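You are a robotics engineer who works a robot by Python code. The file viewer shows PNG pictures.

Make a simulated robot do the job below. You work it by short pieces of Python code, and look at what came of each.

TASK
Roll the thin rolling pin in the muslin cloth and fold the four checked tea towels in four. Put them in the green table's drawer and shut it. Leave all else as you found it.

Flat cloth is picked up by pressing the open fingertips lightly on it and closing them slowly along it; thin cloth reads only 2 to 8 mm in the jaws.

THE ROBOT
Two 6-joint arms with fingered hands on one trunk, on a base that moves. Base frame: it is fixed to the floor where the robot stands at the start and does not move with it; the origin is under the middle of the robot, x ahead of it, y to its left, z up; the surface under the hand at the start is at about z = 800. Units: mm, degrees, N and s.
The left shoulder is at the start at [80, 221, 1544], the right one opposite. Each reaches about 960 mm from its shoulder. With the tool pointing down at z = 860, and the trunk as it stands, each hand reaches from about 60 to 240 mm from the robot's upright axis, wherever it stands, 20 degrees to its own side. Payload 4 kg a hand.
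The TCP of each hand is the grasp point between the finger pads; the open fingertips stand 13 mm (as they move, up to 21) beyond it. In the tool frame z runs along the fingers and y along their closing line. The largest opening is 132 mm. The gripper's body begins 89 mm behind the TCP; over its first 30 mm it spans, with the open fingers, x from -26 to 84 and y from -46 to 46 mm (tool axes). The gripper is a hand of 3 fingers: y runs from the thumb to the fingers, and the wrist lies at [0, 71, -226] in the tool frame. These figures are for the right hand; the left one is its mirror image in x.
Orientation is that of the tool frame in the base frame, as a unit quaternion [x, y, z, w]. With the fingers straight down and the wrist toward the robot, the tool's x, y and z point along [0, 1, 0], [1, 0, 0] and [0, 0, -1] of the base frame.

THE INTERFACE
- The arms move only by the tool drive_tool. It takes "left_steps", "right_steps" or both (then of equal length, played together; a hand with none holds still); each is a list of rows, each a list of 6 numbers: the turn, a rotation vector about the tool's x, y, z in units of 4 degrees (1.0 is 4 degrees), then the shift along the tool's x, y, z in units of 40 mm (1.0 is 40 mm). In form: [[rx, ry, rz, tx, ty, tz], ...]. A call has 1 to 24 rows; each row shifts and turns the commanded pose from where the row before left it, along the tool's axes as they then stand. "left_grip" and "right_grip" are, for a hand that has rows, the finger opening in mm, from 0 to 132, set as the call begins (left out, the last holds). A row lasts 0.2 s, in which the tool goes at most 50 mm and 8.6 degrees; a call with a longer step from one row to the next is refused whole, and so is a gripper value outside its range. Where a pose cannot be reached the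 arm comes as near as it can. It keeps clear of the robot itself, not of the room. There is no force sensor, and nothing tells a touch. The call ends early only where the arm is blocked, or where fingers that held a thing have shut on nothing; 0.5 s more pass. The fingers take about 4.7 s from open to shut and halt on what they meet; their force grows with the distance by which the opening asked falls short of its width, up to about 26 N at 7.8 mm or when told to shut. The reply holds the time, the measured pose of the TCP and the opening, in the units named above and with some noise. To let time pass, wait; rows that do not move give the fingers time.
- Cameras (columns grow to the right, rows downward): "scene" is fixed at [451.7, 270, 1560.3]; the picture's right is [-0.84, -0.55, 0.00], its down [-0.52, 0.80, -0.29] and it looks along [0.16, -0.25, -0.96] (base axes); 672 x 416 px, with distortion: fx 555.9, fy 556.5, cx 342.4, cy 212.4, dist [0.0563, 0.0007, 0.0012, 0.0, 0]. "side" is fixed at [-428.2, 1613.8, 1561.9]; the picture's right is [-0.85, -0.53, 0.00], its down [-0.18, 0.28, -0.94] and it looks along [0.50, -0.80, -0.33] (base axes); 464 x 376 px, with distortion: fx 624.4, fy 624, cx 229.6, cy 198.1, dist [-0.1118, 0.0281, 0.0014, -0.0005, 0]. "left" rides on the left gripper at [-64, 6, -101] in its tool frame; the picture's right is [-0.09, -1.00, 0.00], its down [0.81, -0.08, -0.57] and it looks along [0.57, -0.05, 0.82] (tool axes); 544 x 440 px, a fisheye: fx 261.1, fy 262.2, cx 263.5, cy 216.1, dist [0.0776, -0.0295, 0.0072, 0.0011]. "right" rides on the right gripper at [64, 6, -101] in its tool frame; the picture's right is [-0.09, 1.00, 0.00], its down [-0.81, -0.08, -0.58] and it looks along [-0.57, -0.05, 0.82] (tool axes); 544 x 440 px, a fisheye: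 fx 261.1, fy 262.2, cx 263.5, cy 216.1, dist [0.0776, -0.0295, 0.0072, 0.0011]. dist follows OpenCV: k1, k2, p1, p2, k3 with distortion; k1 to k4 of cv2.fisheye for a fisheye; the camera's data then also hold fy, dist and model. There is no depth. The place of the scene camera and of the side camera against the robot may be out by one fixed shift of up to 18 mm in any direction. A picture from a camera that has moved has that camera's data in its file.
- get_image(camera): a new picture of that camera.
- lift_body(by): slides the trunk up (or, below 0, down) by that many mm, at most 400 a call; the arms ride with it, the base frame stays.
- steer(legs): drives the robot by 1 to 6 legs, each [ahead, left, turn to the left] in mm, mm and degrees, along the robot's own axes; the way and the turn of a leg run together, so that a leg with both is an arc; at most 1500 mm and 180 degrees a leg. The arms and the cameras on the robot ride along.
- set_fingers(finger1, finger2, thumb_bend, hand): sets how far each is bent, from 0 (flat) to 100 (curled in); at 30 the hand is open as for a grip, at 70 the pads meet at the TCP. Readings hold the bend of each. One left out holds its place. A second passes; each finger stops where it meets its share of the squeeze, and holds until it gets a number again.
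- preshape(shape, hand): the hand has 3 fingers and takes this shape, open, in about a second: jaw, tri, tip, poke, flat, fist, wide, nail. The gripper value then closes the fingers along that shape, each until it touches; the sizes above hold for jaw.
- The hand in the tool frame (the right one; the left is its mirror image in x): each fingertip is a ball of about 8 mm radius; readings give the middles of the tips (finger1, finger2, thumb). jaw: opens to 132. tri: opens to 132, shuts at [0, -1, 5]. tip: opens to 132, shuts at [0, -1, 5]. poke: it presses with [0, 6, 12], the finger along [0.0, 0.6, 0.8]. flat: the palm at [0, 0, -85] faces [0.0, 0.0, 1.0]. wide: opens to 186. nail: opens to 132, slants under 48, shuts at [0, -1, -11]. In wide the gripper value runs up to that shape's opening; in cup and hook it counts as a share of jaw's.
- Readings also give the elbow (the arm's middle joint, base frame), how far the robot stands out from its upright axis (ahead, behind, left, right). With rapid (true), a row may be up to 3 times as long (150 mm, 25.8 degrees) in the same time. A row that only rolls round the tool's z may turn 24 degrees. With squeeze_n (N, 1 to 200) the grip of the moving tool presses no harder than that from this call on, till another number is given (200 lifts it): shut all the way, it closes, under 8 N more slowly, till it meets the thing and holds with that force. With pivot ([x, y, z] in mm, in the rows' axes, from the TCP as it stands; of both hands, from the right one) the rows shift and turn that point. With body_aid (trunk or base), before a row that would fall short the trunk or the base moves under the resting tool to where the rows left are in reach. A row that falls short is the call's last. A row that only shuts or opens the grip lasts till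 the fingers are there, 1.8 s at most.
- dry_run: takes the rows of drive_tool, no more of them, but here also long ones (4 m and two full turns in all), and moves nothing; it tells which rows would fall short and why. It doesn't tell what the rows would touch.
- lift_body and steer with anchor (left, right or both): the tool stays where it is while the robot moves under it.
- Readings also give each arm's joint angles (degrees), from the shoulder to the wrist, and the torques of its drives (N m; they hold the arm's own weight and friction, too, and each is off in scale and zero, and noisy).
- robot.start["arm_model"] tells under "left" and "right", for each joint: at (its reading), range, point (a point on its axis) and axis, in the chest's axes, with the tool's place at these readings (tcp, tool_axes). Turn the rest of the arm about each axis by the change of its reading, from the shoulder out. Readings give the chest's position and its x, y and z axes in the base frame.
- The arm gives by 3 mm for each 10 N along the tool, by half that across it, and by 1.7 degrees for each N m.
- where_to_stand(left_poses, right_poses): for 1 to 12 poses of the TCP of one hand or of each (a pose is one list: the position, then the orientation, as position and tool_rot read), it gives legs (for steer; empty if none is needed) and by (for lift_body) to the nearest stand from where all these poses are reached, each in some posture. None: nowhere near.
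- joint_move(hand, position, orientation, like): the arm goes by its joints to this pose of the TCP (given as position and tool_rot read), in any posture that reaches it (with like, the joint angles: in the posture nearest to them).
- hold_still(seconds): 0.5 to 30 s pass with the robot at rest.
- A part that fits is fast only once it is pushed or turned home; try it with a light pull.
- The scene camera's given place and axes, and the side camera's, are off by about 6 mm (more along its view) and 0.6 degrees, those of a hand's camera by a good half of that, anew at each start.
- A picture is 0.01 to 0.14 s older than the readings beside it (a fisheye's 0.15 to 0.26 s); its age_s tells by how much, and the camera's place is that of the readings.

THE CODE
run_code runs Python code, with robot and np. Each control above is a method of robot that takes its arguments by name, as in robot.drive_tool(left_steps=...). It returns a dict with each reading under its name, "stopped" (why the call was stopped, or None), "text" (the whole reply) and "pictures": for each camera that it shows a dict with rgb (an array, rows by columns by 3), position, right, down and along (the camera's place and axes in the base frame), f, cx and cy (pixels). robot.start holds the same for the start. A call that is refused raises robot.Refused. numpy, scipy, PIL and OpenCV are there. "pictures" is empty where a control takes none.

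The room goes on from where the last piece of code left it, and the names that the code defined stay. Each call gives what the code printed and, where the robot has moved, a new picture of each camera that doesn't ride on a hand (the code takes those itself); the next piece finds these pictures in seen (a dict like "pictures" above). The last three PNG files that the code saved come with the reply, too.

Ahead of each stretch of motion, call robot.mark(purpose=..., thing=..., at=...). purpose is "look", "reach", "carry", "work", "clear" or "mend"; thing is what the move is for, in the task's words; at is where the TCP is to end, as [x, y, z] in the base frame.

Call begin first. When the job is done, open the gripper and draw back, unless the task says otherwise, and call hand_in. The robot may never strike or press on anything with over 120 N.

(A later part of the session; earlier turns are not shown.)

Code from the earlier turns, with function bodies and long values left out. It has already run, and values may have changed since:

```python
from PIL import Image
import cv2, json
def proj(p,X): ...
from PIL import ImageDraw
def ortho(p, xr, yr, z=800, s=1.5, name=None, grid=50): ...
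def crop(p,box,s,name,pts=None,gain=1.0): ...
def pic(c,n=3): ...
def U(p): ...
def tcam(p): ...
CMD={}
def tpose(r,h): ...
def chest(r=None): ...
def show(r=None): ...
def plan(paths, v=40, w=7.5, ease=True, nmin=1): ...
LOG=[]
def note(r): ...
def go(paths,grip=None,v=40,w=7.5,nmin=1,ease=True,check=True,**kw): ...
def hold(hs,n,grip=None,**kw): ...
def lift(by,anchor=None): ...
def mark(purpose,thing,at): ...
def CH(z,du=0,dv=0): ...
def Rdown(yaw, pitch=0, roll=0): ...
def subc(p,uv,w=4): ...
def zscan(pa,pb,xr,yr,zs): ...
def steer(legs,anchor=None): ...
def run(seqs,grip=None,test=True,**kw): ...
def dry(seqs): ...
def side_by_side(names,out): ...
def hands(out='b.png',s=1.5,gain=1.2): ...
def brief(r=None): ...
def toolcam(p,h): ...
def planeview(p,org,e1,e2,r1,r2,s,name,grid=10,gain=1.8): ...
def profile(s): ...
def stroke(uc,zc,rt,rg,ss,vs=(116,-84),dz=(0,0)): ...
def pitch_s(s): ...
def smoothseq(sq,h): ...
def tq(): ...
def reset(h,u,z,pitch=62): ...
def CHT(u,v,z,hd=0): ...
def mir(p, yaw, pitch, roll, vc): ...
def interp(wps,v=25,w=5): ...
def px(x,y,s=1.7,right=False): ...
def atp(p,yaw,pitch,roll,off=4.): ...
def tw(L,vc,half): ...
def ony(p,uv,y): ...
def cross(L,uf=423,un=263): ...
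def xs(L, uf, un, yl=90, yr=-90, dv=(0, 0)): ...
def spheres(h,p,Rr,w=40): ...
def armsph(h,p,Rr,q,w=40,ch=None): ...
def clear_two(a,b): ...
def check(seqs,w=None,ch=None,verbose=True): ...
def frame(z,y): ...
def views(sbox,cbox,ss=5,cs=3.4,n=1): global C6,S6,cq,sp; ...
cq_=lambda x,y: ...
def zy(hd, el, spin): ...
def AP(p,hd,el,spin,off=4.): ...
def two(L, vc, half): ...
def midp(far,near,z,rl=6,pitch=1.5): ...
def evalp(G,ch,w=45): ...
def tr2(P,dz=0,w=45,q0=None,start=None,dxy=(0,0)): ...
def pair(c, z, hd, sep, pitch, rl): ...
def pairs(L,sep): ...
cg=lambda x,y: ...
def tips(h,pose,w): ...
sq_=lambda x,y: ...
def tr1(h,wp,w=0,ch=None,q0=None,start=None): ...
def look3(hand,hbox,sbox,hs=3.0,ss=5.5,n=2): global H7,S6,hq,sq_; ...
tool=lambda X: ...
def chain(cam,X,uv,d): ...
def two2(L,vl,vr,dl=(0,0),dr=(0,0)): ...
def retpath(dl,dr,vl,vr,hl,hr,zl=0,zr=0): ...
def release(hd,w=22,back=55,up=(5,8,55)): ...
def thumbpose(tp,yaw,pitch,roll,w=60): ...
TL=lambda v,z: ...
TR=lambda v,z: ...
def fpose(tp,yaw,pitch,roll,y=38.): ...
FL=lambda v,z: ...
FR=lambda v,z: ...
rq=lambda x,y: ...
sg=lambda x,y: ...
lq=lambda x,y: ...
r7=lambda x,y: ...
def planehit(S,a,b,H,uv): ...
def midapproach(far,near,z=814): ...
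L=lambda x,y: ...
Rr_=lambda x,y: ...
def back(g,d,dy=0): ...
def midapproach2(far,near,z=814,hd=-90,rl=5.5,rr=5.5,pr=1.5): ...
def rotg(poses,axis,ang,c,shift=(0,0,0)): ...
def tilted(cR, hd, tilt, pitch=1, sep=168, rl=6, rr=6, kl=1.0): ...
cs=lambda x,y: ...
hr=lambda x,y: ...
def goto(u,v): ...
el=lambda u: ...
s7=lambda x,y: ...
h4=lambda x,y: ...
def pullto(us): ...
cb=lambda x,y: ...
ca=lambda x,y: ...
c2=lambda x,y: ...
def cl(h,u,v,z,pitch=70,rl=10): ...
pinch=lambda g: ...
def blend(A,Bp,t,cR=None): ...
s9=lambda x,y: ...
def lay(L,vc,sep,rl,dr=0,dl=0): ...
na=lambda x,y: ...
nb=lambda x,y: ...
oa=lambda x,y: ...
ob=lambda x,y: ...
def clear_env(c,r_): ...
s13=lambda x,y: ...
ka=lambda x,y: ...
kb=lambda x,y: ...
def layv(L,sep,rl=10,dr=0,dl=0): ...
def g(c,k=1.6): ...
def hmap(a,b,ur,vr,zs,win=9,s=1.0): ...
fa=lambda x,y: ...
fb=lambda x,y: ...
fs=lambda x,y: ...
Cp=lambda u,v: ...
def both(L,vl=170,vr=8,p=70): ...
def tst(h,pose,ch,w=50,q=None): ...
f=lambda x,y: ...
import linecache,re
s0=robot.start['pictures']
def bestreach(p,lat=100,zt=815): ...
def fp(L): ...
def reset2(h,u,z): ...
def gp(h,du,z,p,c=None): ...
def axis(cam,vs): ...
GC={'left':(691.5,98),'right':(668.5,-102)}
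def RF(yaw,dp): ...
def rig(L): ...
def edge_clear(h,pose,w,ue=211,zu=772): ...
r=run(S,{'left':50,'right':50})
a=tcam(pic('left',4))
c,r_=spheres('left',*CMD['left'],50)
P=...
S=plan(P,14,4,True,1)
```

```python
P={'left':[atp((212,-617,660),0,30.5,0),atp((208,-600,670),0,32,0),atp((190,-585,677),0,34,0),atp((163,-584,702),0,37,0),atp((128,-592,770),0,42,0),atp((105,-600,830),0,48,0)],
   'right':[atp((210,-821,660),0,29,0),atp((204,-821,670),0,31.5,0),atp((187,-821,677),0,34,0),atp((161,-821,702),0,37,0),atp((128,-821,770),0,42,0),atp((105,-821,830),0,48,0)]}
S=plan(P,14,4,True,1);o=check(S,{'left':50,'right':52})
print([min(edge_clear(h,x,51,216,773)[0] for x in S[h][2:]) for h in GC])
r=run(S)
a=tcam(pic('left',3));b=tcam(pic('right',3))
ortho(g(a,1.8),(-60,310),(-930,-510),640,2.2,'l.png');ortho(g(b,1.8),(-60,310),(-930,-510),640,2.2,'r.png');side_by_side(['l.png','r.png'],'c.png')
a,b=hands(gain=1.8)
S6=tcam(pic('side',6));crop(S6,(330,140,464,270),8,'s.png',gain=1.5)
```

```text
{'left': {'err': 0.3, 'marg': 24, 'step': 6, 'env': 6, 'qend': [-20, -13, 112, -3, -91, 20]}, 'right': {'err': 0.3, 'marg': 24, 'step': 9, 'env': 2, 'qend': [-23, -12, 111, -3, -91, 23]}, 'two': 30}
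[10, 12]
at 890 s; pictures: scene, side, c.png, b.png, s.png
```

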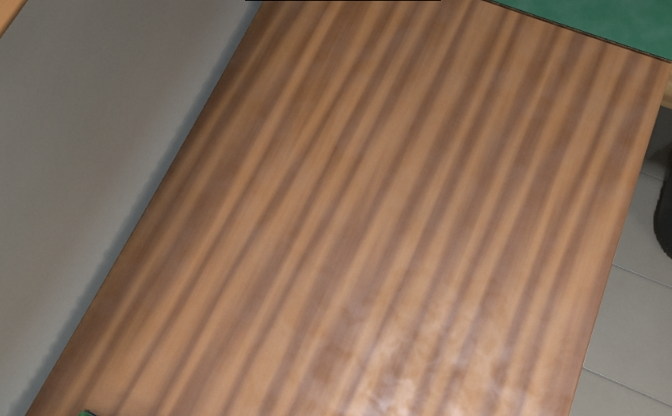

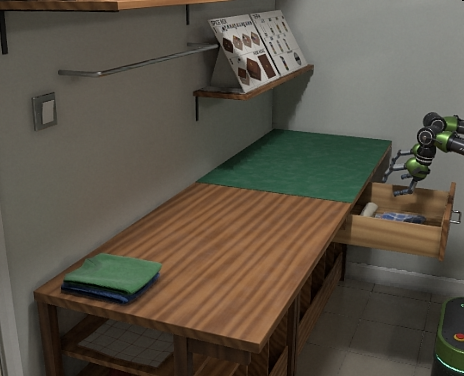

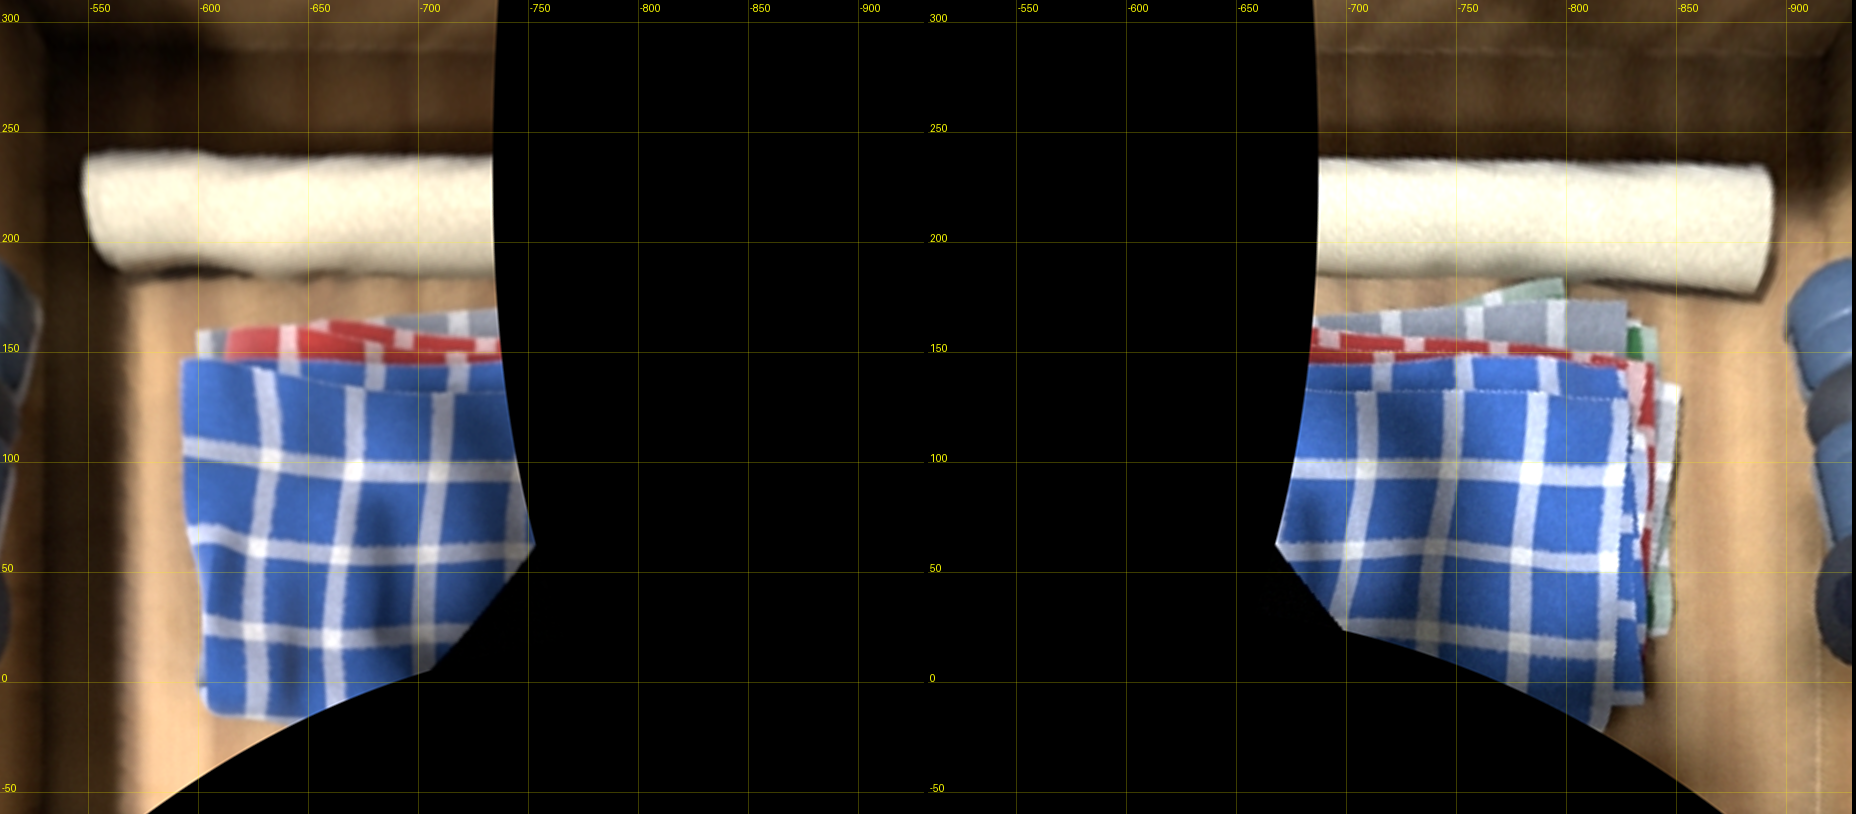

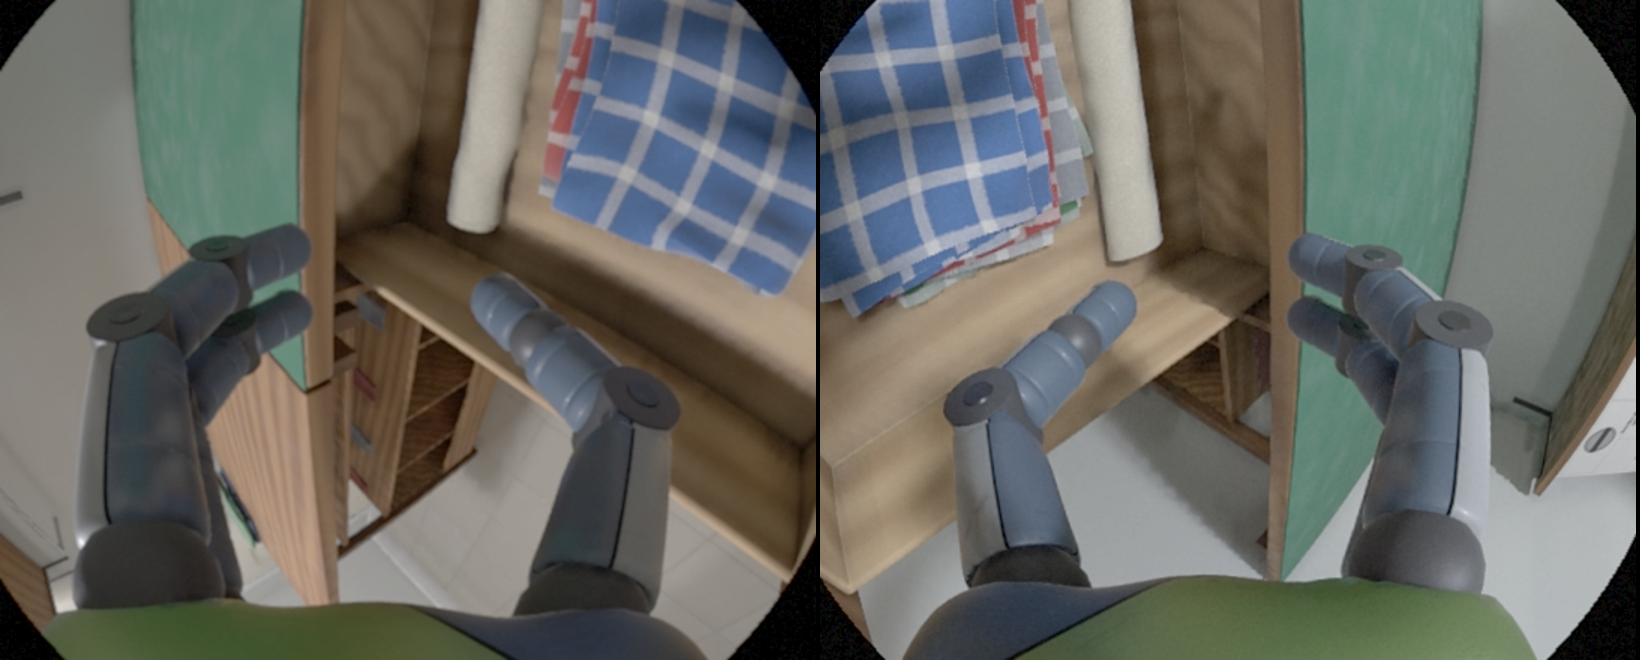

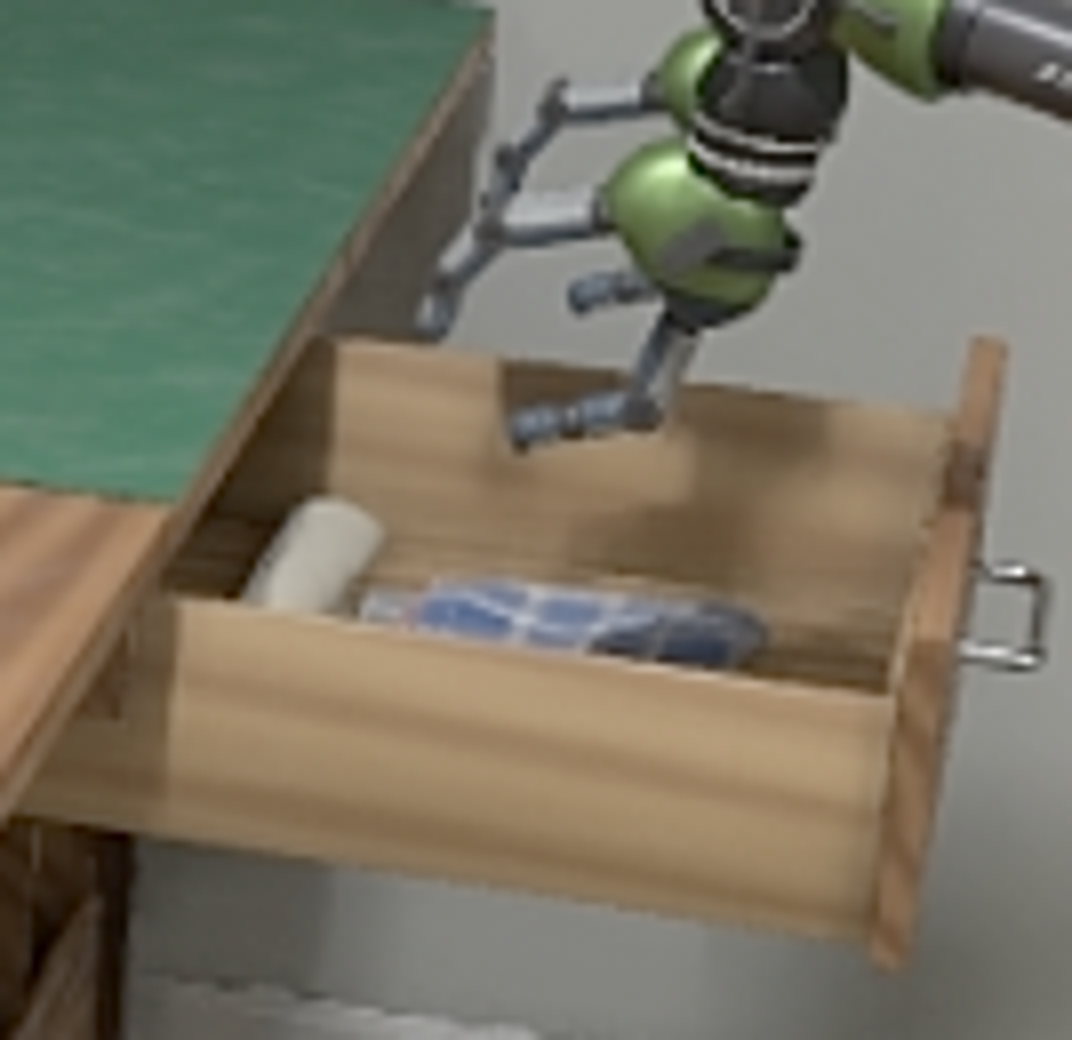

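```python
c0=chest()[0];d=np.array([-480,-690,c0[2]])-c0;ch=CHT(-483,-690,c0[2])
st=(CMD['right'][0]+d,CMD['right'][1]);print(st[0])
wp=[AP((-120,-770,845),1,-38,0),AP((-215,-735,800),1,-36,0),AP((-215,-727,730),1,-31,0),AP((-190,-727,700),1,-26,0),AP((-147,-727,697),1,-22,0),AP((0,-727,697),1,-15,0),AP((194,-727,697),1,-11,0)]
print(tr1('right',wp,30,ch,start=st))
for w_ in wp:print(tst('right',w_,ch,30))
```

```text
[  -5.  -792.4  832.7]
(6.9, [26, 24, 26, 31, 29, 26, 27, 29, 34, 38, 51, 58, 51, 4], [-25, 33, 6, -75, -14, 94], -40, [-20.0, -733.0, 816.0])
(0.0, 24, [-43, -28, 123, -8, -86, 42], 54)
(0.2, 31, [-75, -31, 116, -13, -82, 76], 84)
(0.0, 26, [-81, -26, 99, -20, -71, 86], 70)
(0.1, 29, [-78, -23, 89, -26, -63, 89], 47)
(0.0, 38, [-69, -21, 84, -31, -57, 84], 5)
(0.0, 58, [-42, -8, 69, -36, -40, 65], -30)
(6.9, 4, [-25, 33, 6, -75, -14, 94], 22)
at 890 s; pictures: none, as the robot has not moved
```

```python
for cu,cv in ((-450,-719),(-450,-660),(-450,-600),(-430,-600),(-420,-560)):
    d=np.array([cu,cv,c0[2]])-c0;ch=CHT(cu-3,cv,c0[2]);st=(CMD['right'][0]+d,CMD['right'][1])
    wp=[AP((-110,-735,845),1,-40,0),AP((-200,-727,795),1,-38,0),AP((-200,-727,730),1,-33,0),AP((-178,-727,700),1,-27,0),AP((-147,-727,697),1,-23,0),AP((0,-727,697),1,-16,0),AP((198,-727,697),1,-12,0)]
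    t=tr1('right',wp,30,ch,start=st);print(cu,cv,t[:3],tst('right',wp[2],ch,30))
```

```text
-450 -719 (0.2, [24, 22, 26, 27, 25, 22, 23, 23, 26, 29, 44, 56, 54, 20], [-30, 25, 22, -55, -21, 76]) (0.0, 22, [-85, -23, 98, -17, -74, 88], 54)
-450 -660 (0.2, [25, 23, 25, 29, 27, 24, 25, 26, 29, 33, 45, 52, 60, 35], [-23, 16, 37, -37, -22, 53]) (0.1, 24, [-83, -31, 103, -18, -70, 87], 54)
-450 -600 (0.2, [26, 19, 22, 23, 25, 27, 29, 31, 32, 33, 39, 47, 60, 42], [-14, 11, 44, -24, -20, 33]) (0.2, 27, [-78, -39, 106, -18, -64, 84], 54)
-430 -600 (0.2, [26, 18, 21, 22, 22, 17, 18, 19, 25, 31, 37, 45, 58, 48], [-15, 8, 50, -23, -22, 33]) (0.0, 17, [-90, -39, 106, -18, -68, 96], 54)
-420 -560 (0.3, [25, 16, 17, 16, 15, 6, 7, 9, 20, 27, 33, 42, 55, 52], [-9, 4, 54, -13, -21, 18]) (0.1, 6, [-101, -44, 108, -18, -67, 108], 54)
at 890 s; pictures: none, as the robot has not moved
```

```python
mark('reach',"green table's drawer",(-150,-727,697))
r=goto(-465,-690)
print(chest()[0],{h:CMD[h][0].round(0) for h in CMD})
wp=[AP((-110,-755,845),1,-40,0),AP((-198,-730,797),1,-38,0),AP((-204,-727,735),1,-33,0),AP((-185,-727,703),1,-27,0)]
pl=CMD['left']
lp=[(pl[0]+np.array(dd,float),pl[1]) for dd in ((-8,14,8),(-16,28,16),(-21,37,21),(-24,42,24))]
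S=plan({'right':wp,'left':lp},36,7,True,1);o=check(S,{'right':34,'left':50});print(len(S['right']),dry(S))
S1=plan({'right':wp},36,7,True,1);o1=check(S1,{'right':34})
sq=[AP((u,-727,697),1,el(u),0) for u in np.linspace(-147,198,16)]
o2=check({'right':S1['right']+sq},{'right':10})
```

```text
[-464.1 -689.9 1397. ] {'left': array([  11., -571.,  832.]), 'right': array([  11., -792.,  832.])}
{'left': {'err': 0.1, 'marg': 22, 'step': 1, 'env': 57, 'qend': [-13, -18, 119, -2, -93, 13]}, 'right': {'err': 0.0, 'marg': 23, 'step': 10, 'env': 41, 'qend': [-80, -24, 91, -25, -65, 89]}, 'two': 47}
11 []
{'right': {'err': 0.0, 'marg': 23, 'step': 10, 'env': 41, 'qend': [-80, -24, 91, -25, -65, 89]}, 'two': 46}
{'right': {'err': 0.3, 'marg': 17, 'step': 16, 'env': -40, 'qend': [-26, 26, 19, -61, -17, 79]}, 'two': 46}
at 892 s; pictures: scene, side
```

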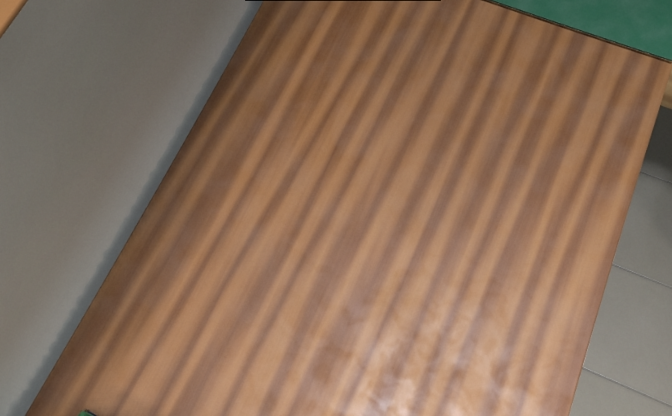

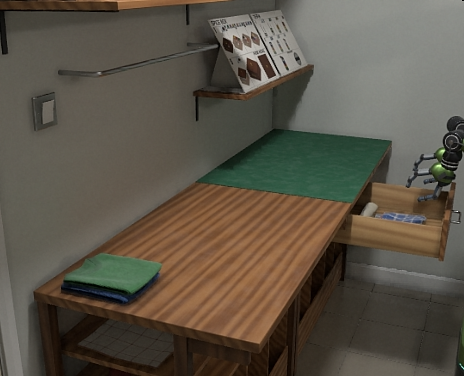

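```python
r=run(S1,{'right':34},squeeze_n=200)
b=tcam(pic('right',3));S6=tcam(pic('side',4))
im=Image.fromarray(np.array(crop(b,(0,0,544,440),2,None,gain=1.7)));D=ImageDraw.Draw(im)
e=proj(b,np.c_[np.full(12,-155.),np.linspace(-668,-783,12),np.full(12,698.)]);D.line([tuple((x+.5)*2) for x in e],fill=(255,0,0));im.save('b.png')
print(proj(S6,np.array([[-155,-668,698.],[-155,-783,698.]])));crop(S6,(430,195,464,235),20,'s.png',gain=1.5)
```

```text
[[458.1 222.8]
 [459.4 212.8]]
at 895 s; pictures: scene, side, b.png, s.png
```

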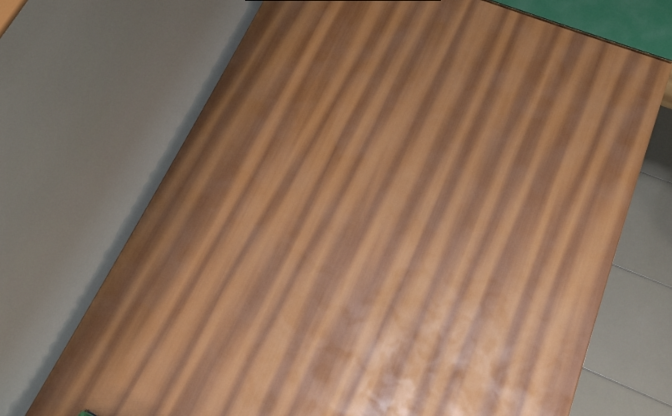

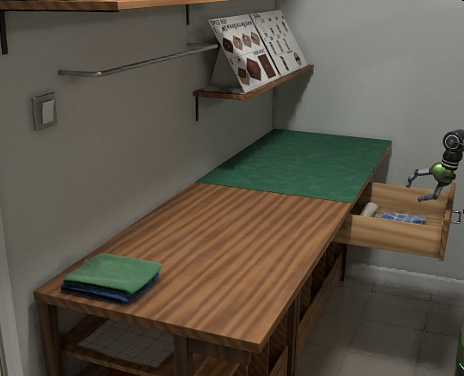

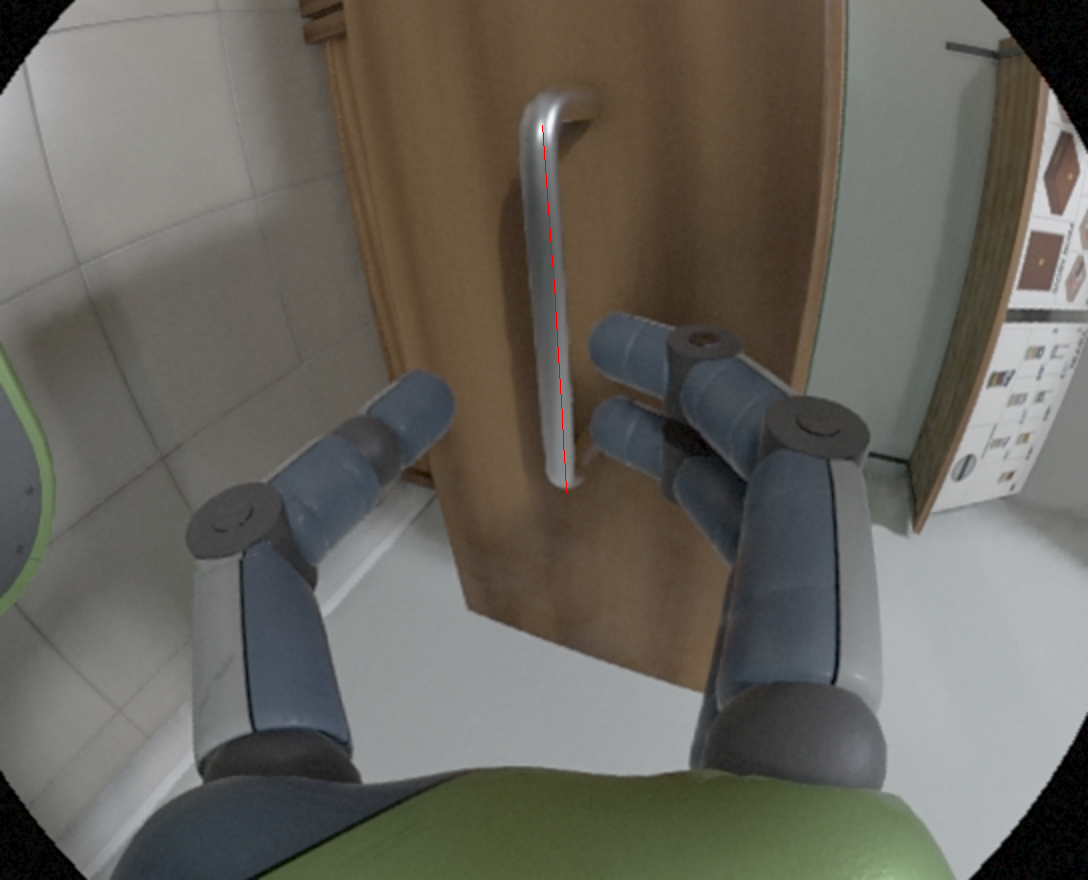

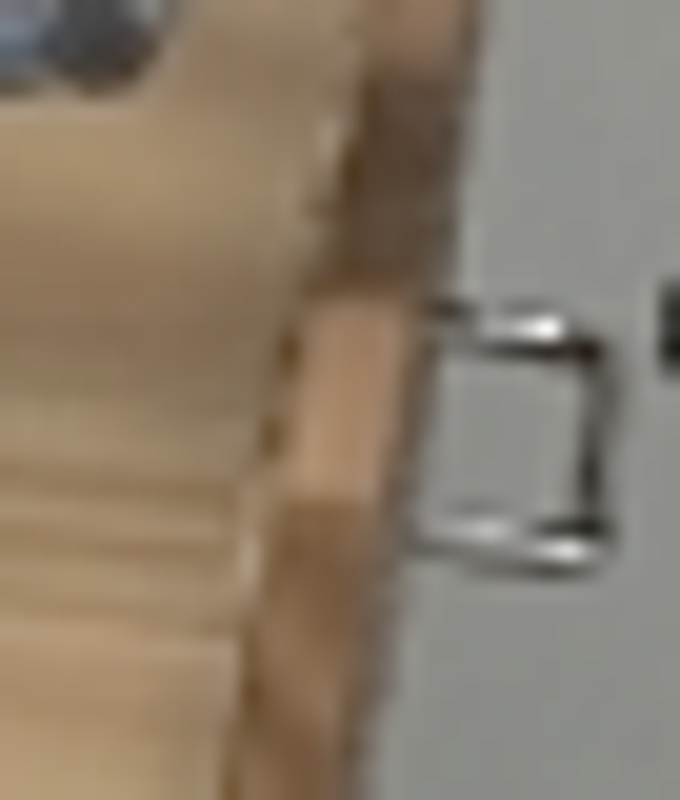

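```python
for e in (-6,-11,-16,-21,-26):
    off=25*np.sin(np.radians(-e))+np.cos(np.radians(e))+8
    print(e,round(off,1),[tst('right',AP((217-off+x,-727,697),1,e,0),chest(),34,np.array([-26,20,30,-50,-17,70.]))[:3] for x in (0,6)])
```

```text
-6 11.6 [(15.1, 8, [-26, 30, 10, -91, -14, 109]), (18.3, 6, [-25, 31, 8, -91, -13, 109])]
-11 13.8 [(2.5, 9, [-25, 30, 11, -70, -16, 89]), (8.0, 3, [-25, 34, 5, -76, -13, 95])]
-16 15.9 [(0.0, 26, [-25, 24, 28, -34, -24, 52]), (0.0, 22, [-25, 26, 24, -36, -22, 54])]
-21 17.9 [(0.0, 33, [-24, 22, 35, -21, -32, 39]), (0.0, 30, [-24, 23, 32, -22, -31, 39])]
-26 19.9 [(0.1, 37, [-24, 21, 39, -14, -39, 32]), (0.1, 35, [-24, 23, 37, -14, -38, 32])]
at 895 s; pictures: none, as the robot has not moved
```

```python
S=plan({'right':[AP((-163,-727,698),1,-24,0),AP((-147,-727,697),1,-23,0)]},12,3,True,1)['right']
n=25;t=np.arange(1,n+1)/n;us=-147+(190+147)*(t-np.sin(2*np.pi*t)/(2*np.pi))
sq=[AP((u,-727,697),1,-23,0) for u in us]
o=check({'right':S+sq},{'right':34});print(len(S),np.diff(us).round())
mark('work',"green table's drawer",(198,-727,697))
r=run({'right':S+sq[:14]})
print(tpose(r,'right')[0]-CMD['right'][0],np.round(r['right_joint torques'],1)) if False else None
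r=run({'right':sq[14:]})
print((tpose(r,'right')[0]-CMD['right'][0]).round(1),np.round(r['right_joint torques'],1),r['right_fingertips'])
a,b=hands(gain=1.7)
S6=tcam(pic('side',6));crop(S6,(320,130,464,270),7.5,'s.png',gain=1.5)
```

```text
{'right': {'err': 0.3, 'marg': 28, 'step': 5, 'env': -32, 'qend': [-25, 19, 41, -18, -36, 36]}, 'two': 25}
5 [ 1.  3.  5.  8. 11. 14. 18. 21. 23. 25. 27. 27. 27. 25. 23. 21. 18. 14. 11.  8.  5.  3.  1.  0.]
[-8.4 -1.9 -0.9] [ 3.4 23.  -1.   9.4 -1.3  2.3  0. ] [[12.7, 26.3, 5.7], [-11.8, 25.3, 5.3], [-1.1, -25.9, 3.4]]
at 901 s; pictures: scene, side, b.png, s.png
```

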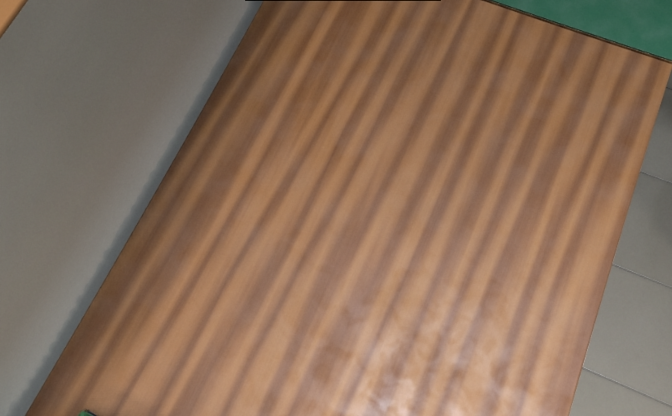

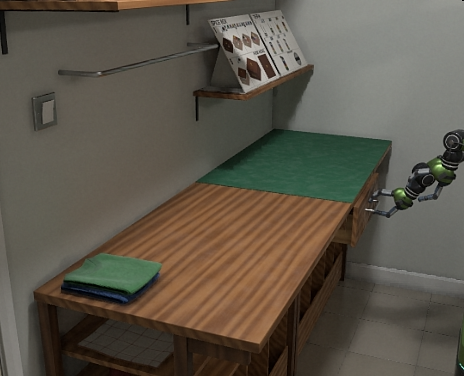

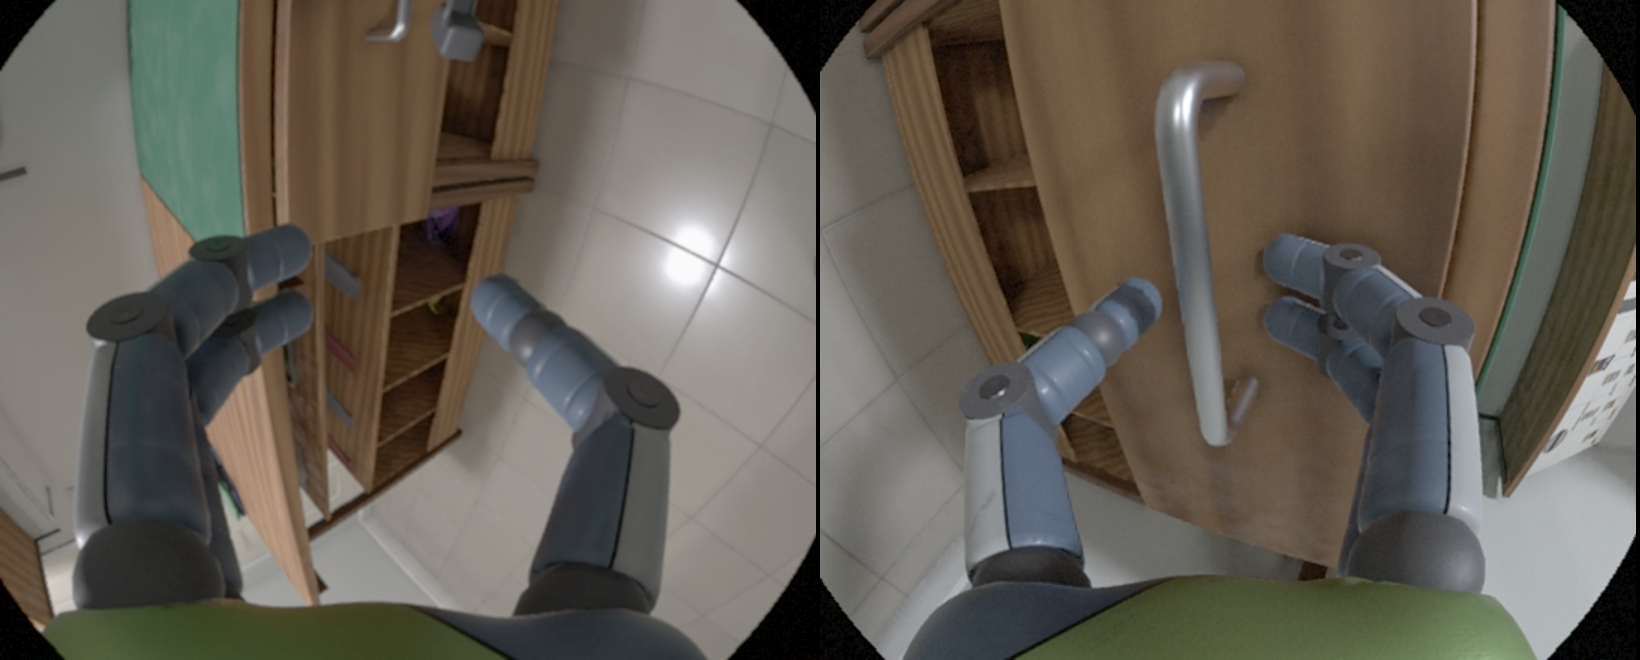

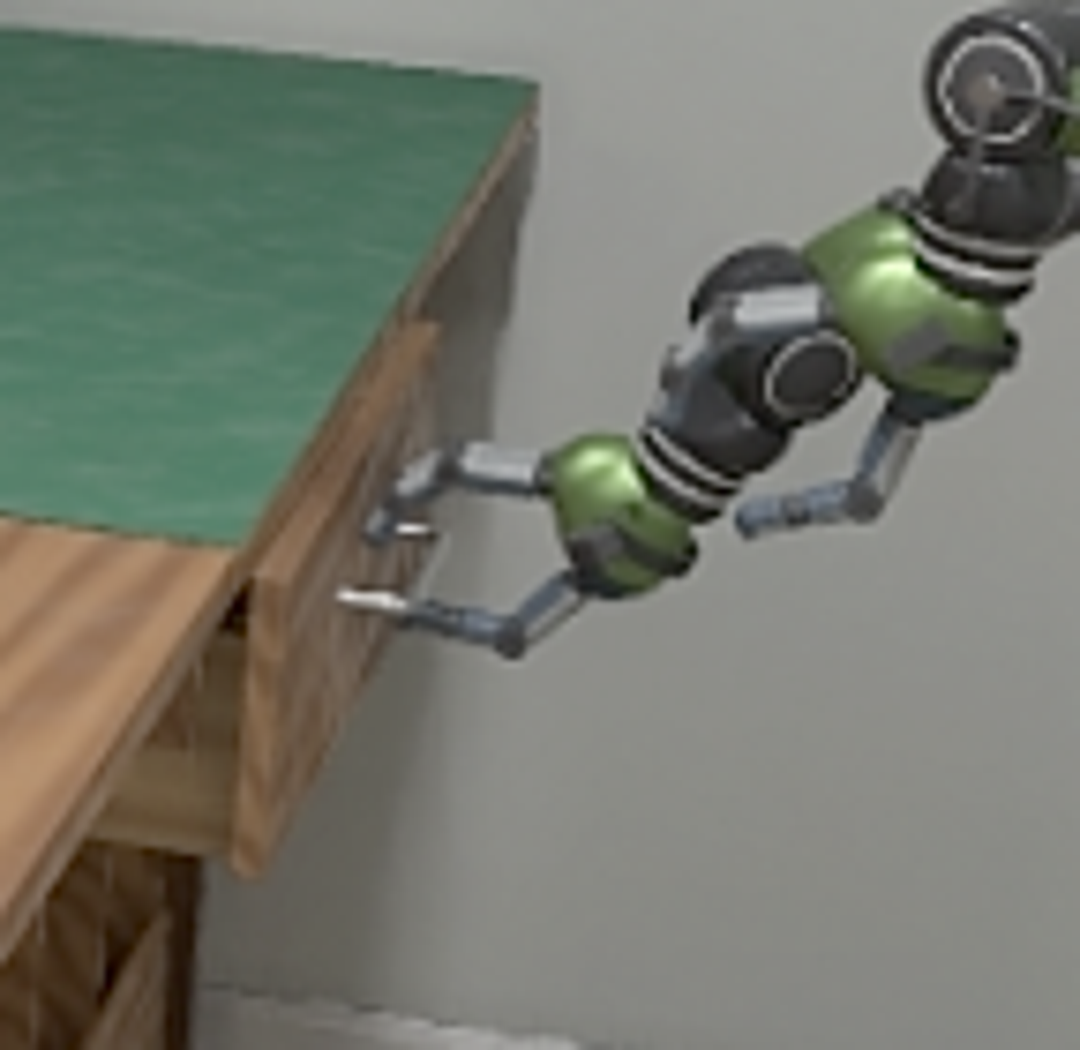

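```python
for l in LOG[-3:]:print(l['time_s'],U(np.array(l['right_position'])).round(1),np.round(l['right_joint torques'],1))
print([round(float(x[0][0]),1) for x in (sq[13],sq[-1])])
for l in LOG:
    p=U(np.array(l['right_position']))
    if abs(p[1]+727)<6 and abs(p[2]-698)<8 and l['time_s']<850:print(l['time_s'],p.round(1),l['right_width'],np.round(l['right_joint torques'],1))
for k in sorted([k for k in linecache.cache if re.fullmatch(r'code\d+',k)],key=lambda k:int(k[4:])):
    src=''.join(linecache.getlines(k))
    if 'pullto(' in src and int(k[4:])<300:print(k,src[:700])
crop(tcam(s0['side']),(325,160,405,260),9,'l.png',gain=1.6);crop(S6,(325,160,405,260),9,'r.png',gain=1.6);side_by_side(['l.png','r.png'],'b.png')
```

```text
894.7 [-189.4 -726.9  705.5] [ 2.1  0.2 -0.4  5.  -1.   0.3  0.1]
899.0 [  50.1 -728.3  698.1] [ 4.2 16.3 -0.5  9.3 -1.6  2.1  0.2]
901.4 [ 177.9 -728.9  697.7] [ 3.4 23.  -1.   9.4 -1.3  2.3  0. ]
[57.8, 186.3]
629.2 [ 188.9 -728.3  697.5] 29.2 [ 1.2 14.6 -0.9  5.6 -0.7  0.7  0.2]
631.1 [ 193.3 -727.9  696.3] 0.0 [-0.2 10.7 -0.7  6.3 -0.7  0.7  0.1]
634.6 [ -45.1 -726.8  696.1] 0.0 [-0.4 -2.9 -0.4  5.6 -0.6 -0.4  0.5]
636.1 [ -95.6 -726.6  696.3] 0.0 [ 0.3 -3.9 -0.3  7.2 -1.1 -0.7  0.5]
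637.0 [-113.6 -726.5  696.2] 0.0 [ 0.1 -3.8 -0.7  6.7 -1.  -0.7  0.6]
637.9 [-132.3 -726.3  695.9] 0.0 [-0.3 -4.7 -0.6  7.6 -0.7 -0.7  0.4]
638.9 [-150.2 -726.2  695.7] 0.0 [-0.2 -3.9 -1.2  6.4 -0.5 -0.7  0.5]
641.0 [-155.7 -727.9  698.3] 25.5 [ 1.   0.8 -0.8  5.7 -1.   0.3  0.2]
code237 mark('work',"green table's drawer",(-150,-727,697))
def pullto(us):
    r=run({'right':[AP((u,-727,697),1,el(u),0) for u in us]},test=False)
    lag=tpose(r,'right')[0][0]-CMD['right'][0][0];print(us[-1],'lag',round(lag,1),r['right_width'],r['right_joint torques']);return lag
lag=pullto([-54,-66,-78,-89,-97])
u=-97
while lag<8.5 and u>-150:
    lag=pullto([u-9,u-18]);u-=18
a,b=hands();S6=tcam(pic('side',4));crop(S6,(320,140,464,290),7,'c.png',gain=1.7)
at 901 s; pictures: b.png
```

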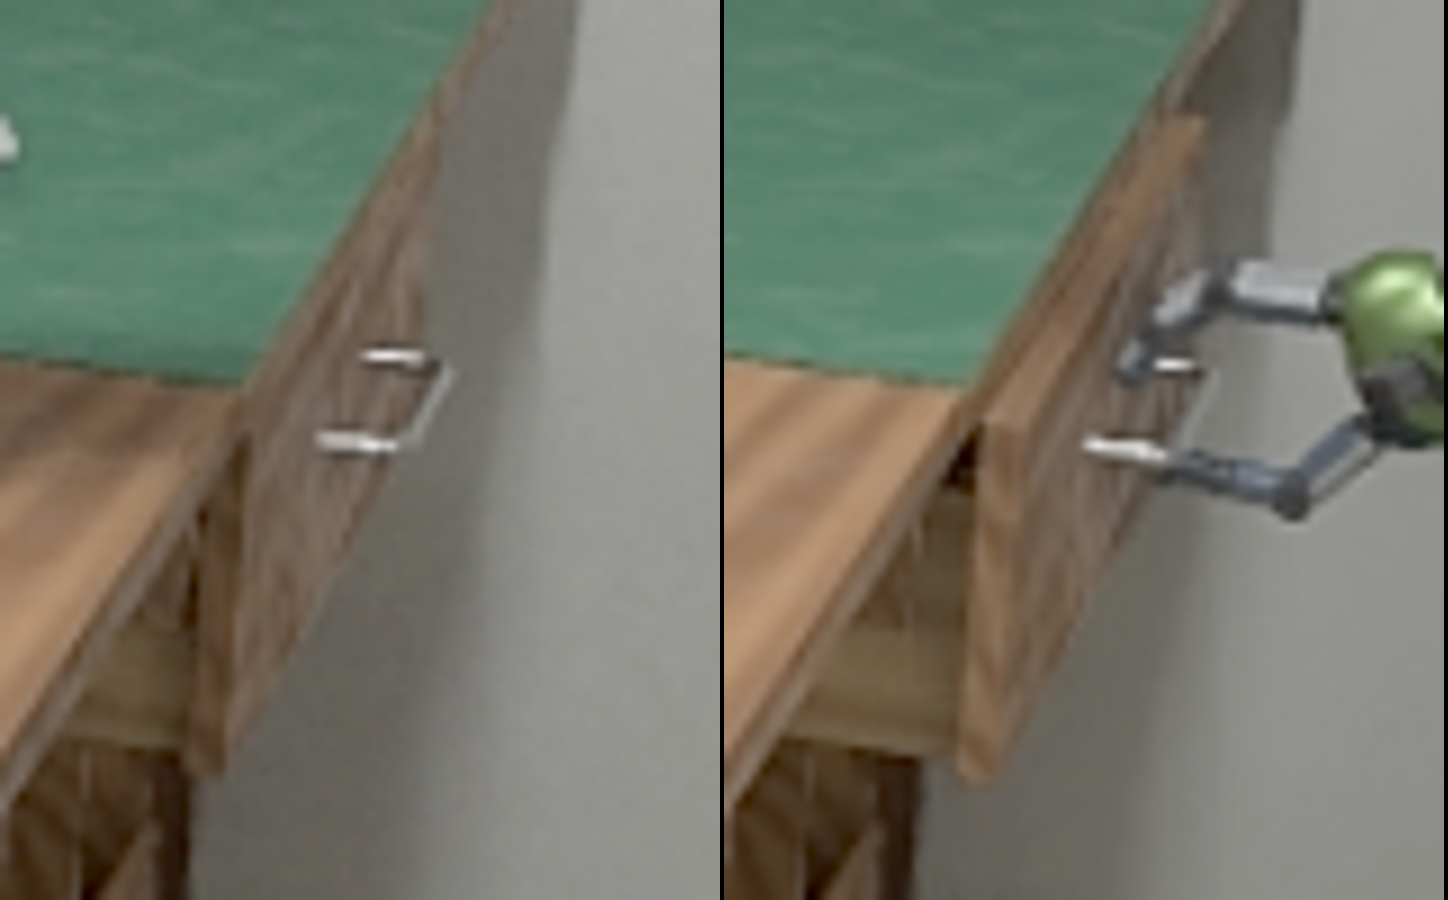

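```python
r=run({'right':[AP((u,-727,697),1,-23,0) for u in (193,197,201,205,208,210.5,212)]})
print((tpose(r,'right')[0]).round(1),(tpose(r,'right')[0]-CMD['right'][0]).round(1),np.round(r['right_joint torques'],1),r['right_fingertips'])
S6=tcam(pic('side',6))
crop(tcam(s0['side']),(325,160,405,260),9,'l.png',gain=1.6);crop(S6,(325,160,405,260),9,'r.png',gain=1.6);side_by_side(['l.png','r.png'],'b.png')
```

```text
[ 198.3 -729.   697.8] [-10.   -1.9  -0.8] [ 2.8 25.9 -0.6  9.7 -1.3  2.6 -0.1] [[11.9, 24.9, 5.3], [-11.8, 25.3, 5.3], [-1.1, -25.9, 3.4]]
at 903 s; pictures: scene, side, b.png
```

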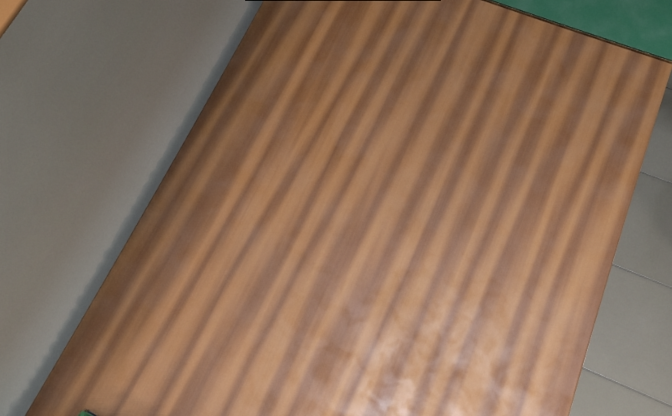

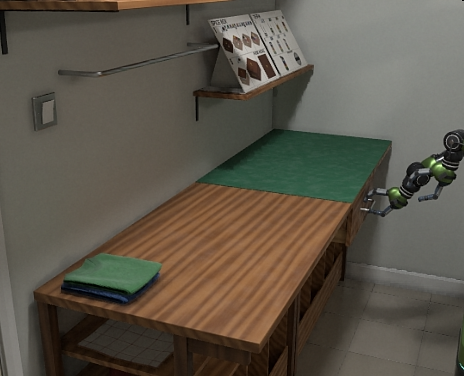

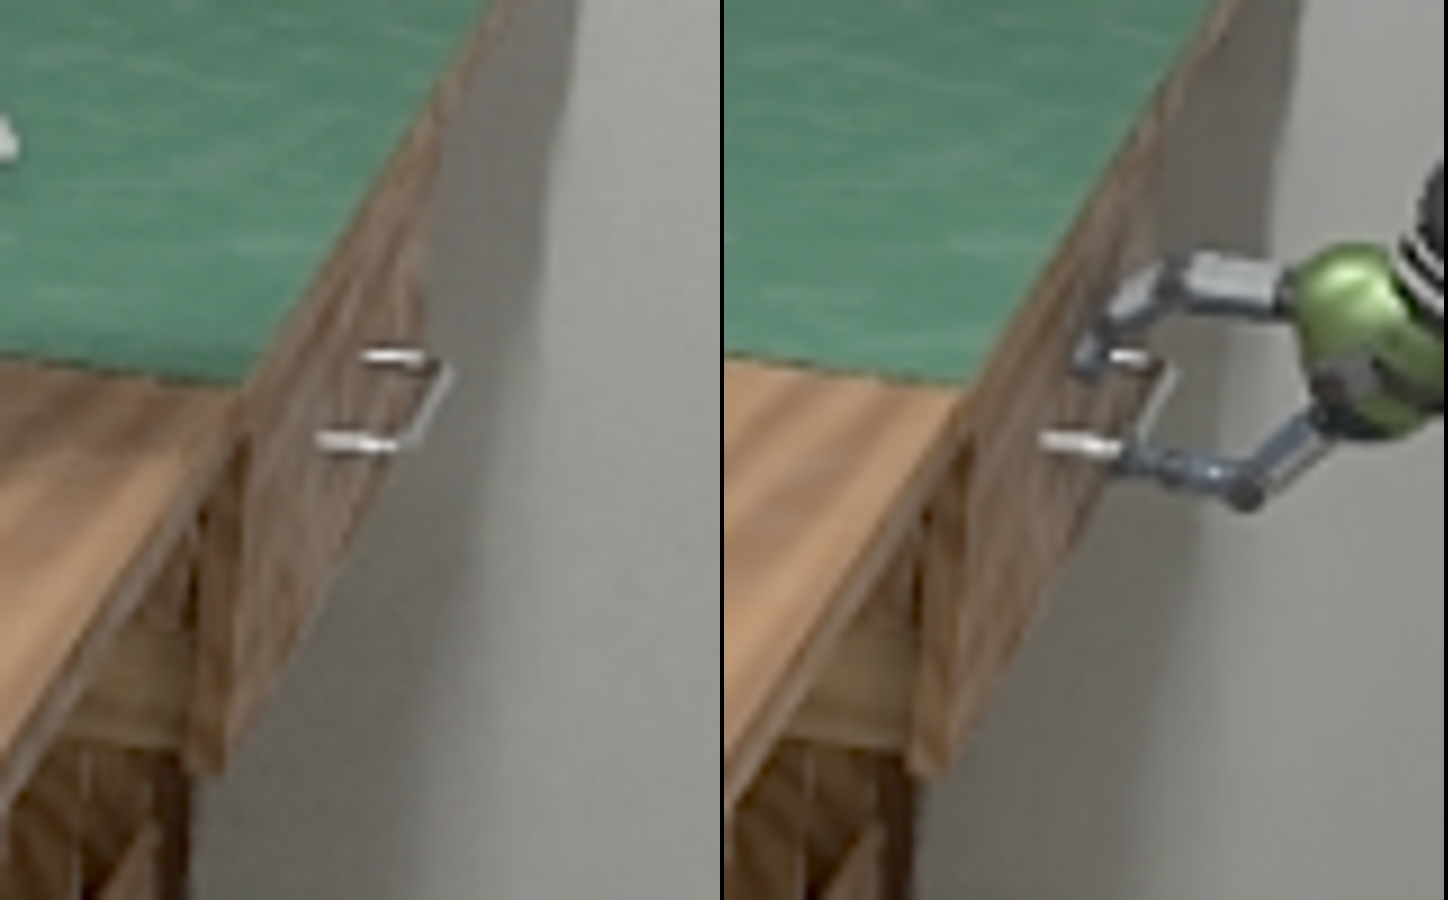

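```python
mark('clear',"green table's drawer",(30,-760,760))
S=plan({'right':[AP((165,-727,699),1,-23,0),AP((110,-735,712),1,-25,0),AP((30,-765,760),1,-30,0)]},30,5,True,1);check(S,{'right':60})
r=run(S,{'right':50})
S6=tcam(pic('side',6));C6=tcam(pic('scene',2))
crop(tcam(s0['side']),(0,0,464,376),2,'l.png',gain=1.3);crop(S6,(0,0,464,376),2,'r.png',gain=1.3);side_by_side(['l.png','r.png'],'c.png')
crop(tcam(s0['side']),(325,160,405,260),9,'l.png',gain=1.6);crop(S6,(325,160,405,260),9,'r.png',gain=1.6);side_by_side(['l.png','r.png'],'s.png')
A=s0['side']['rgb'][195:220,356:378].astype(np.float32).mean(2);Bq=S6['rgb'][195:220,356:378].astype(np.float32).mean(2)
w=np.eye(2,3,dtype=np.float32);print('handle shift px',cv2.findTransformECC(A,Bq,w,cv2.MOTION_TRANSLATION)[1][:,2])
A=s0['side']['rgb'][248:308,55:168].astype(np.float32).mean(2);Bq=S6['rgb'][248:308,55:168].astype(np.float32).mean(2)
w=np.eye(2,3,dtype=np.float32);print('plain stack shift px',cv2.findTransformECC(A,Bq,w,cv2.MOTION_TRANSLATION)[1][:,2])
print(r['left_width'],r['right_width'],{h:tpose(r,h)[0].round(0) for h in GC})
a,b=hands(gain=1.5)
```

```text
{'right': {'err': 0.2, 'marg': 35, 'step': 10, 'env': 13, 'qend': [-29, -12, 93, -10, -64, 31]}, 'two': 23}
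handle shift px [-0.1  0.1]
plain stack shift px [ 0. -0.]
50.2 50.7 {'left': array([  10., -571.,  832.]), 'right': array([  26., -765.,  763.])}
at 906 s; pictures: scene, side, c.png, s.png, b.png
```

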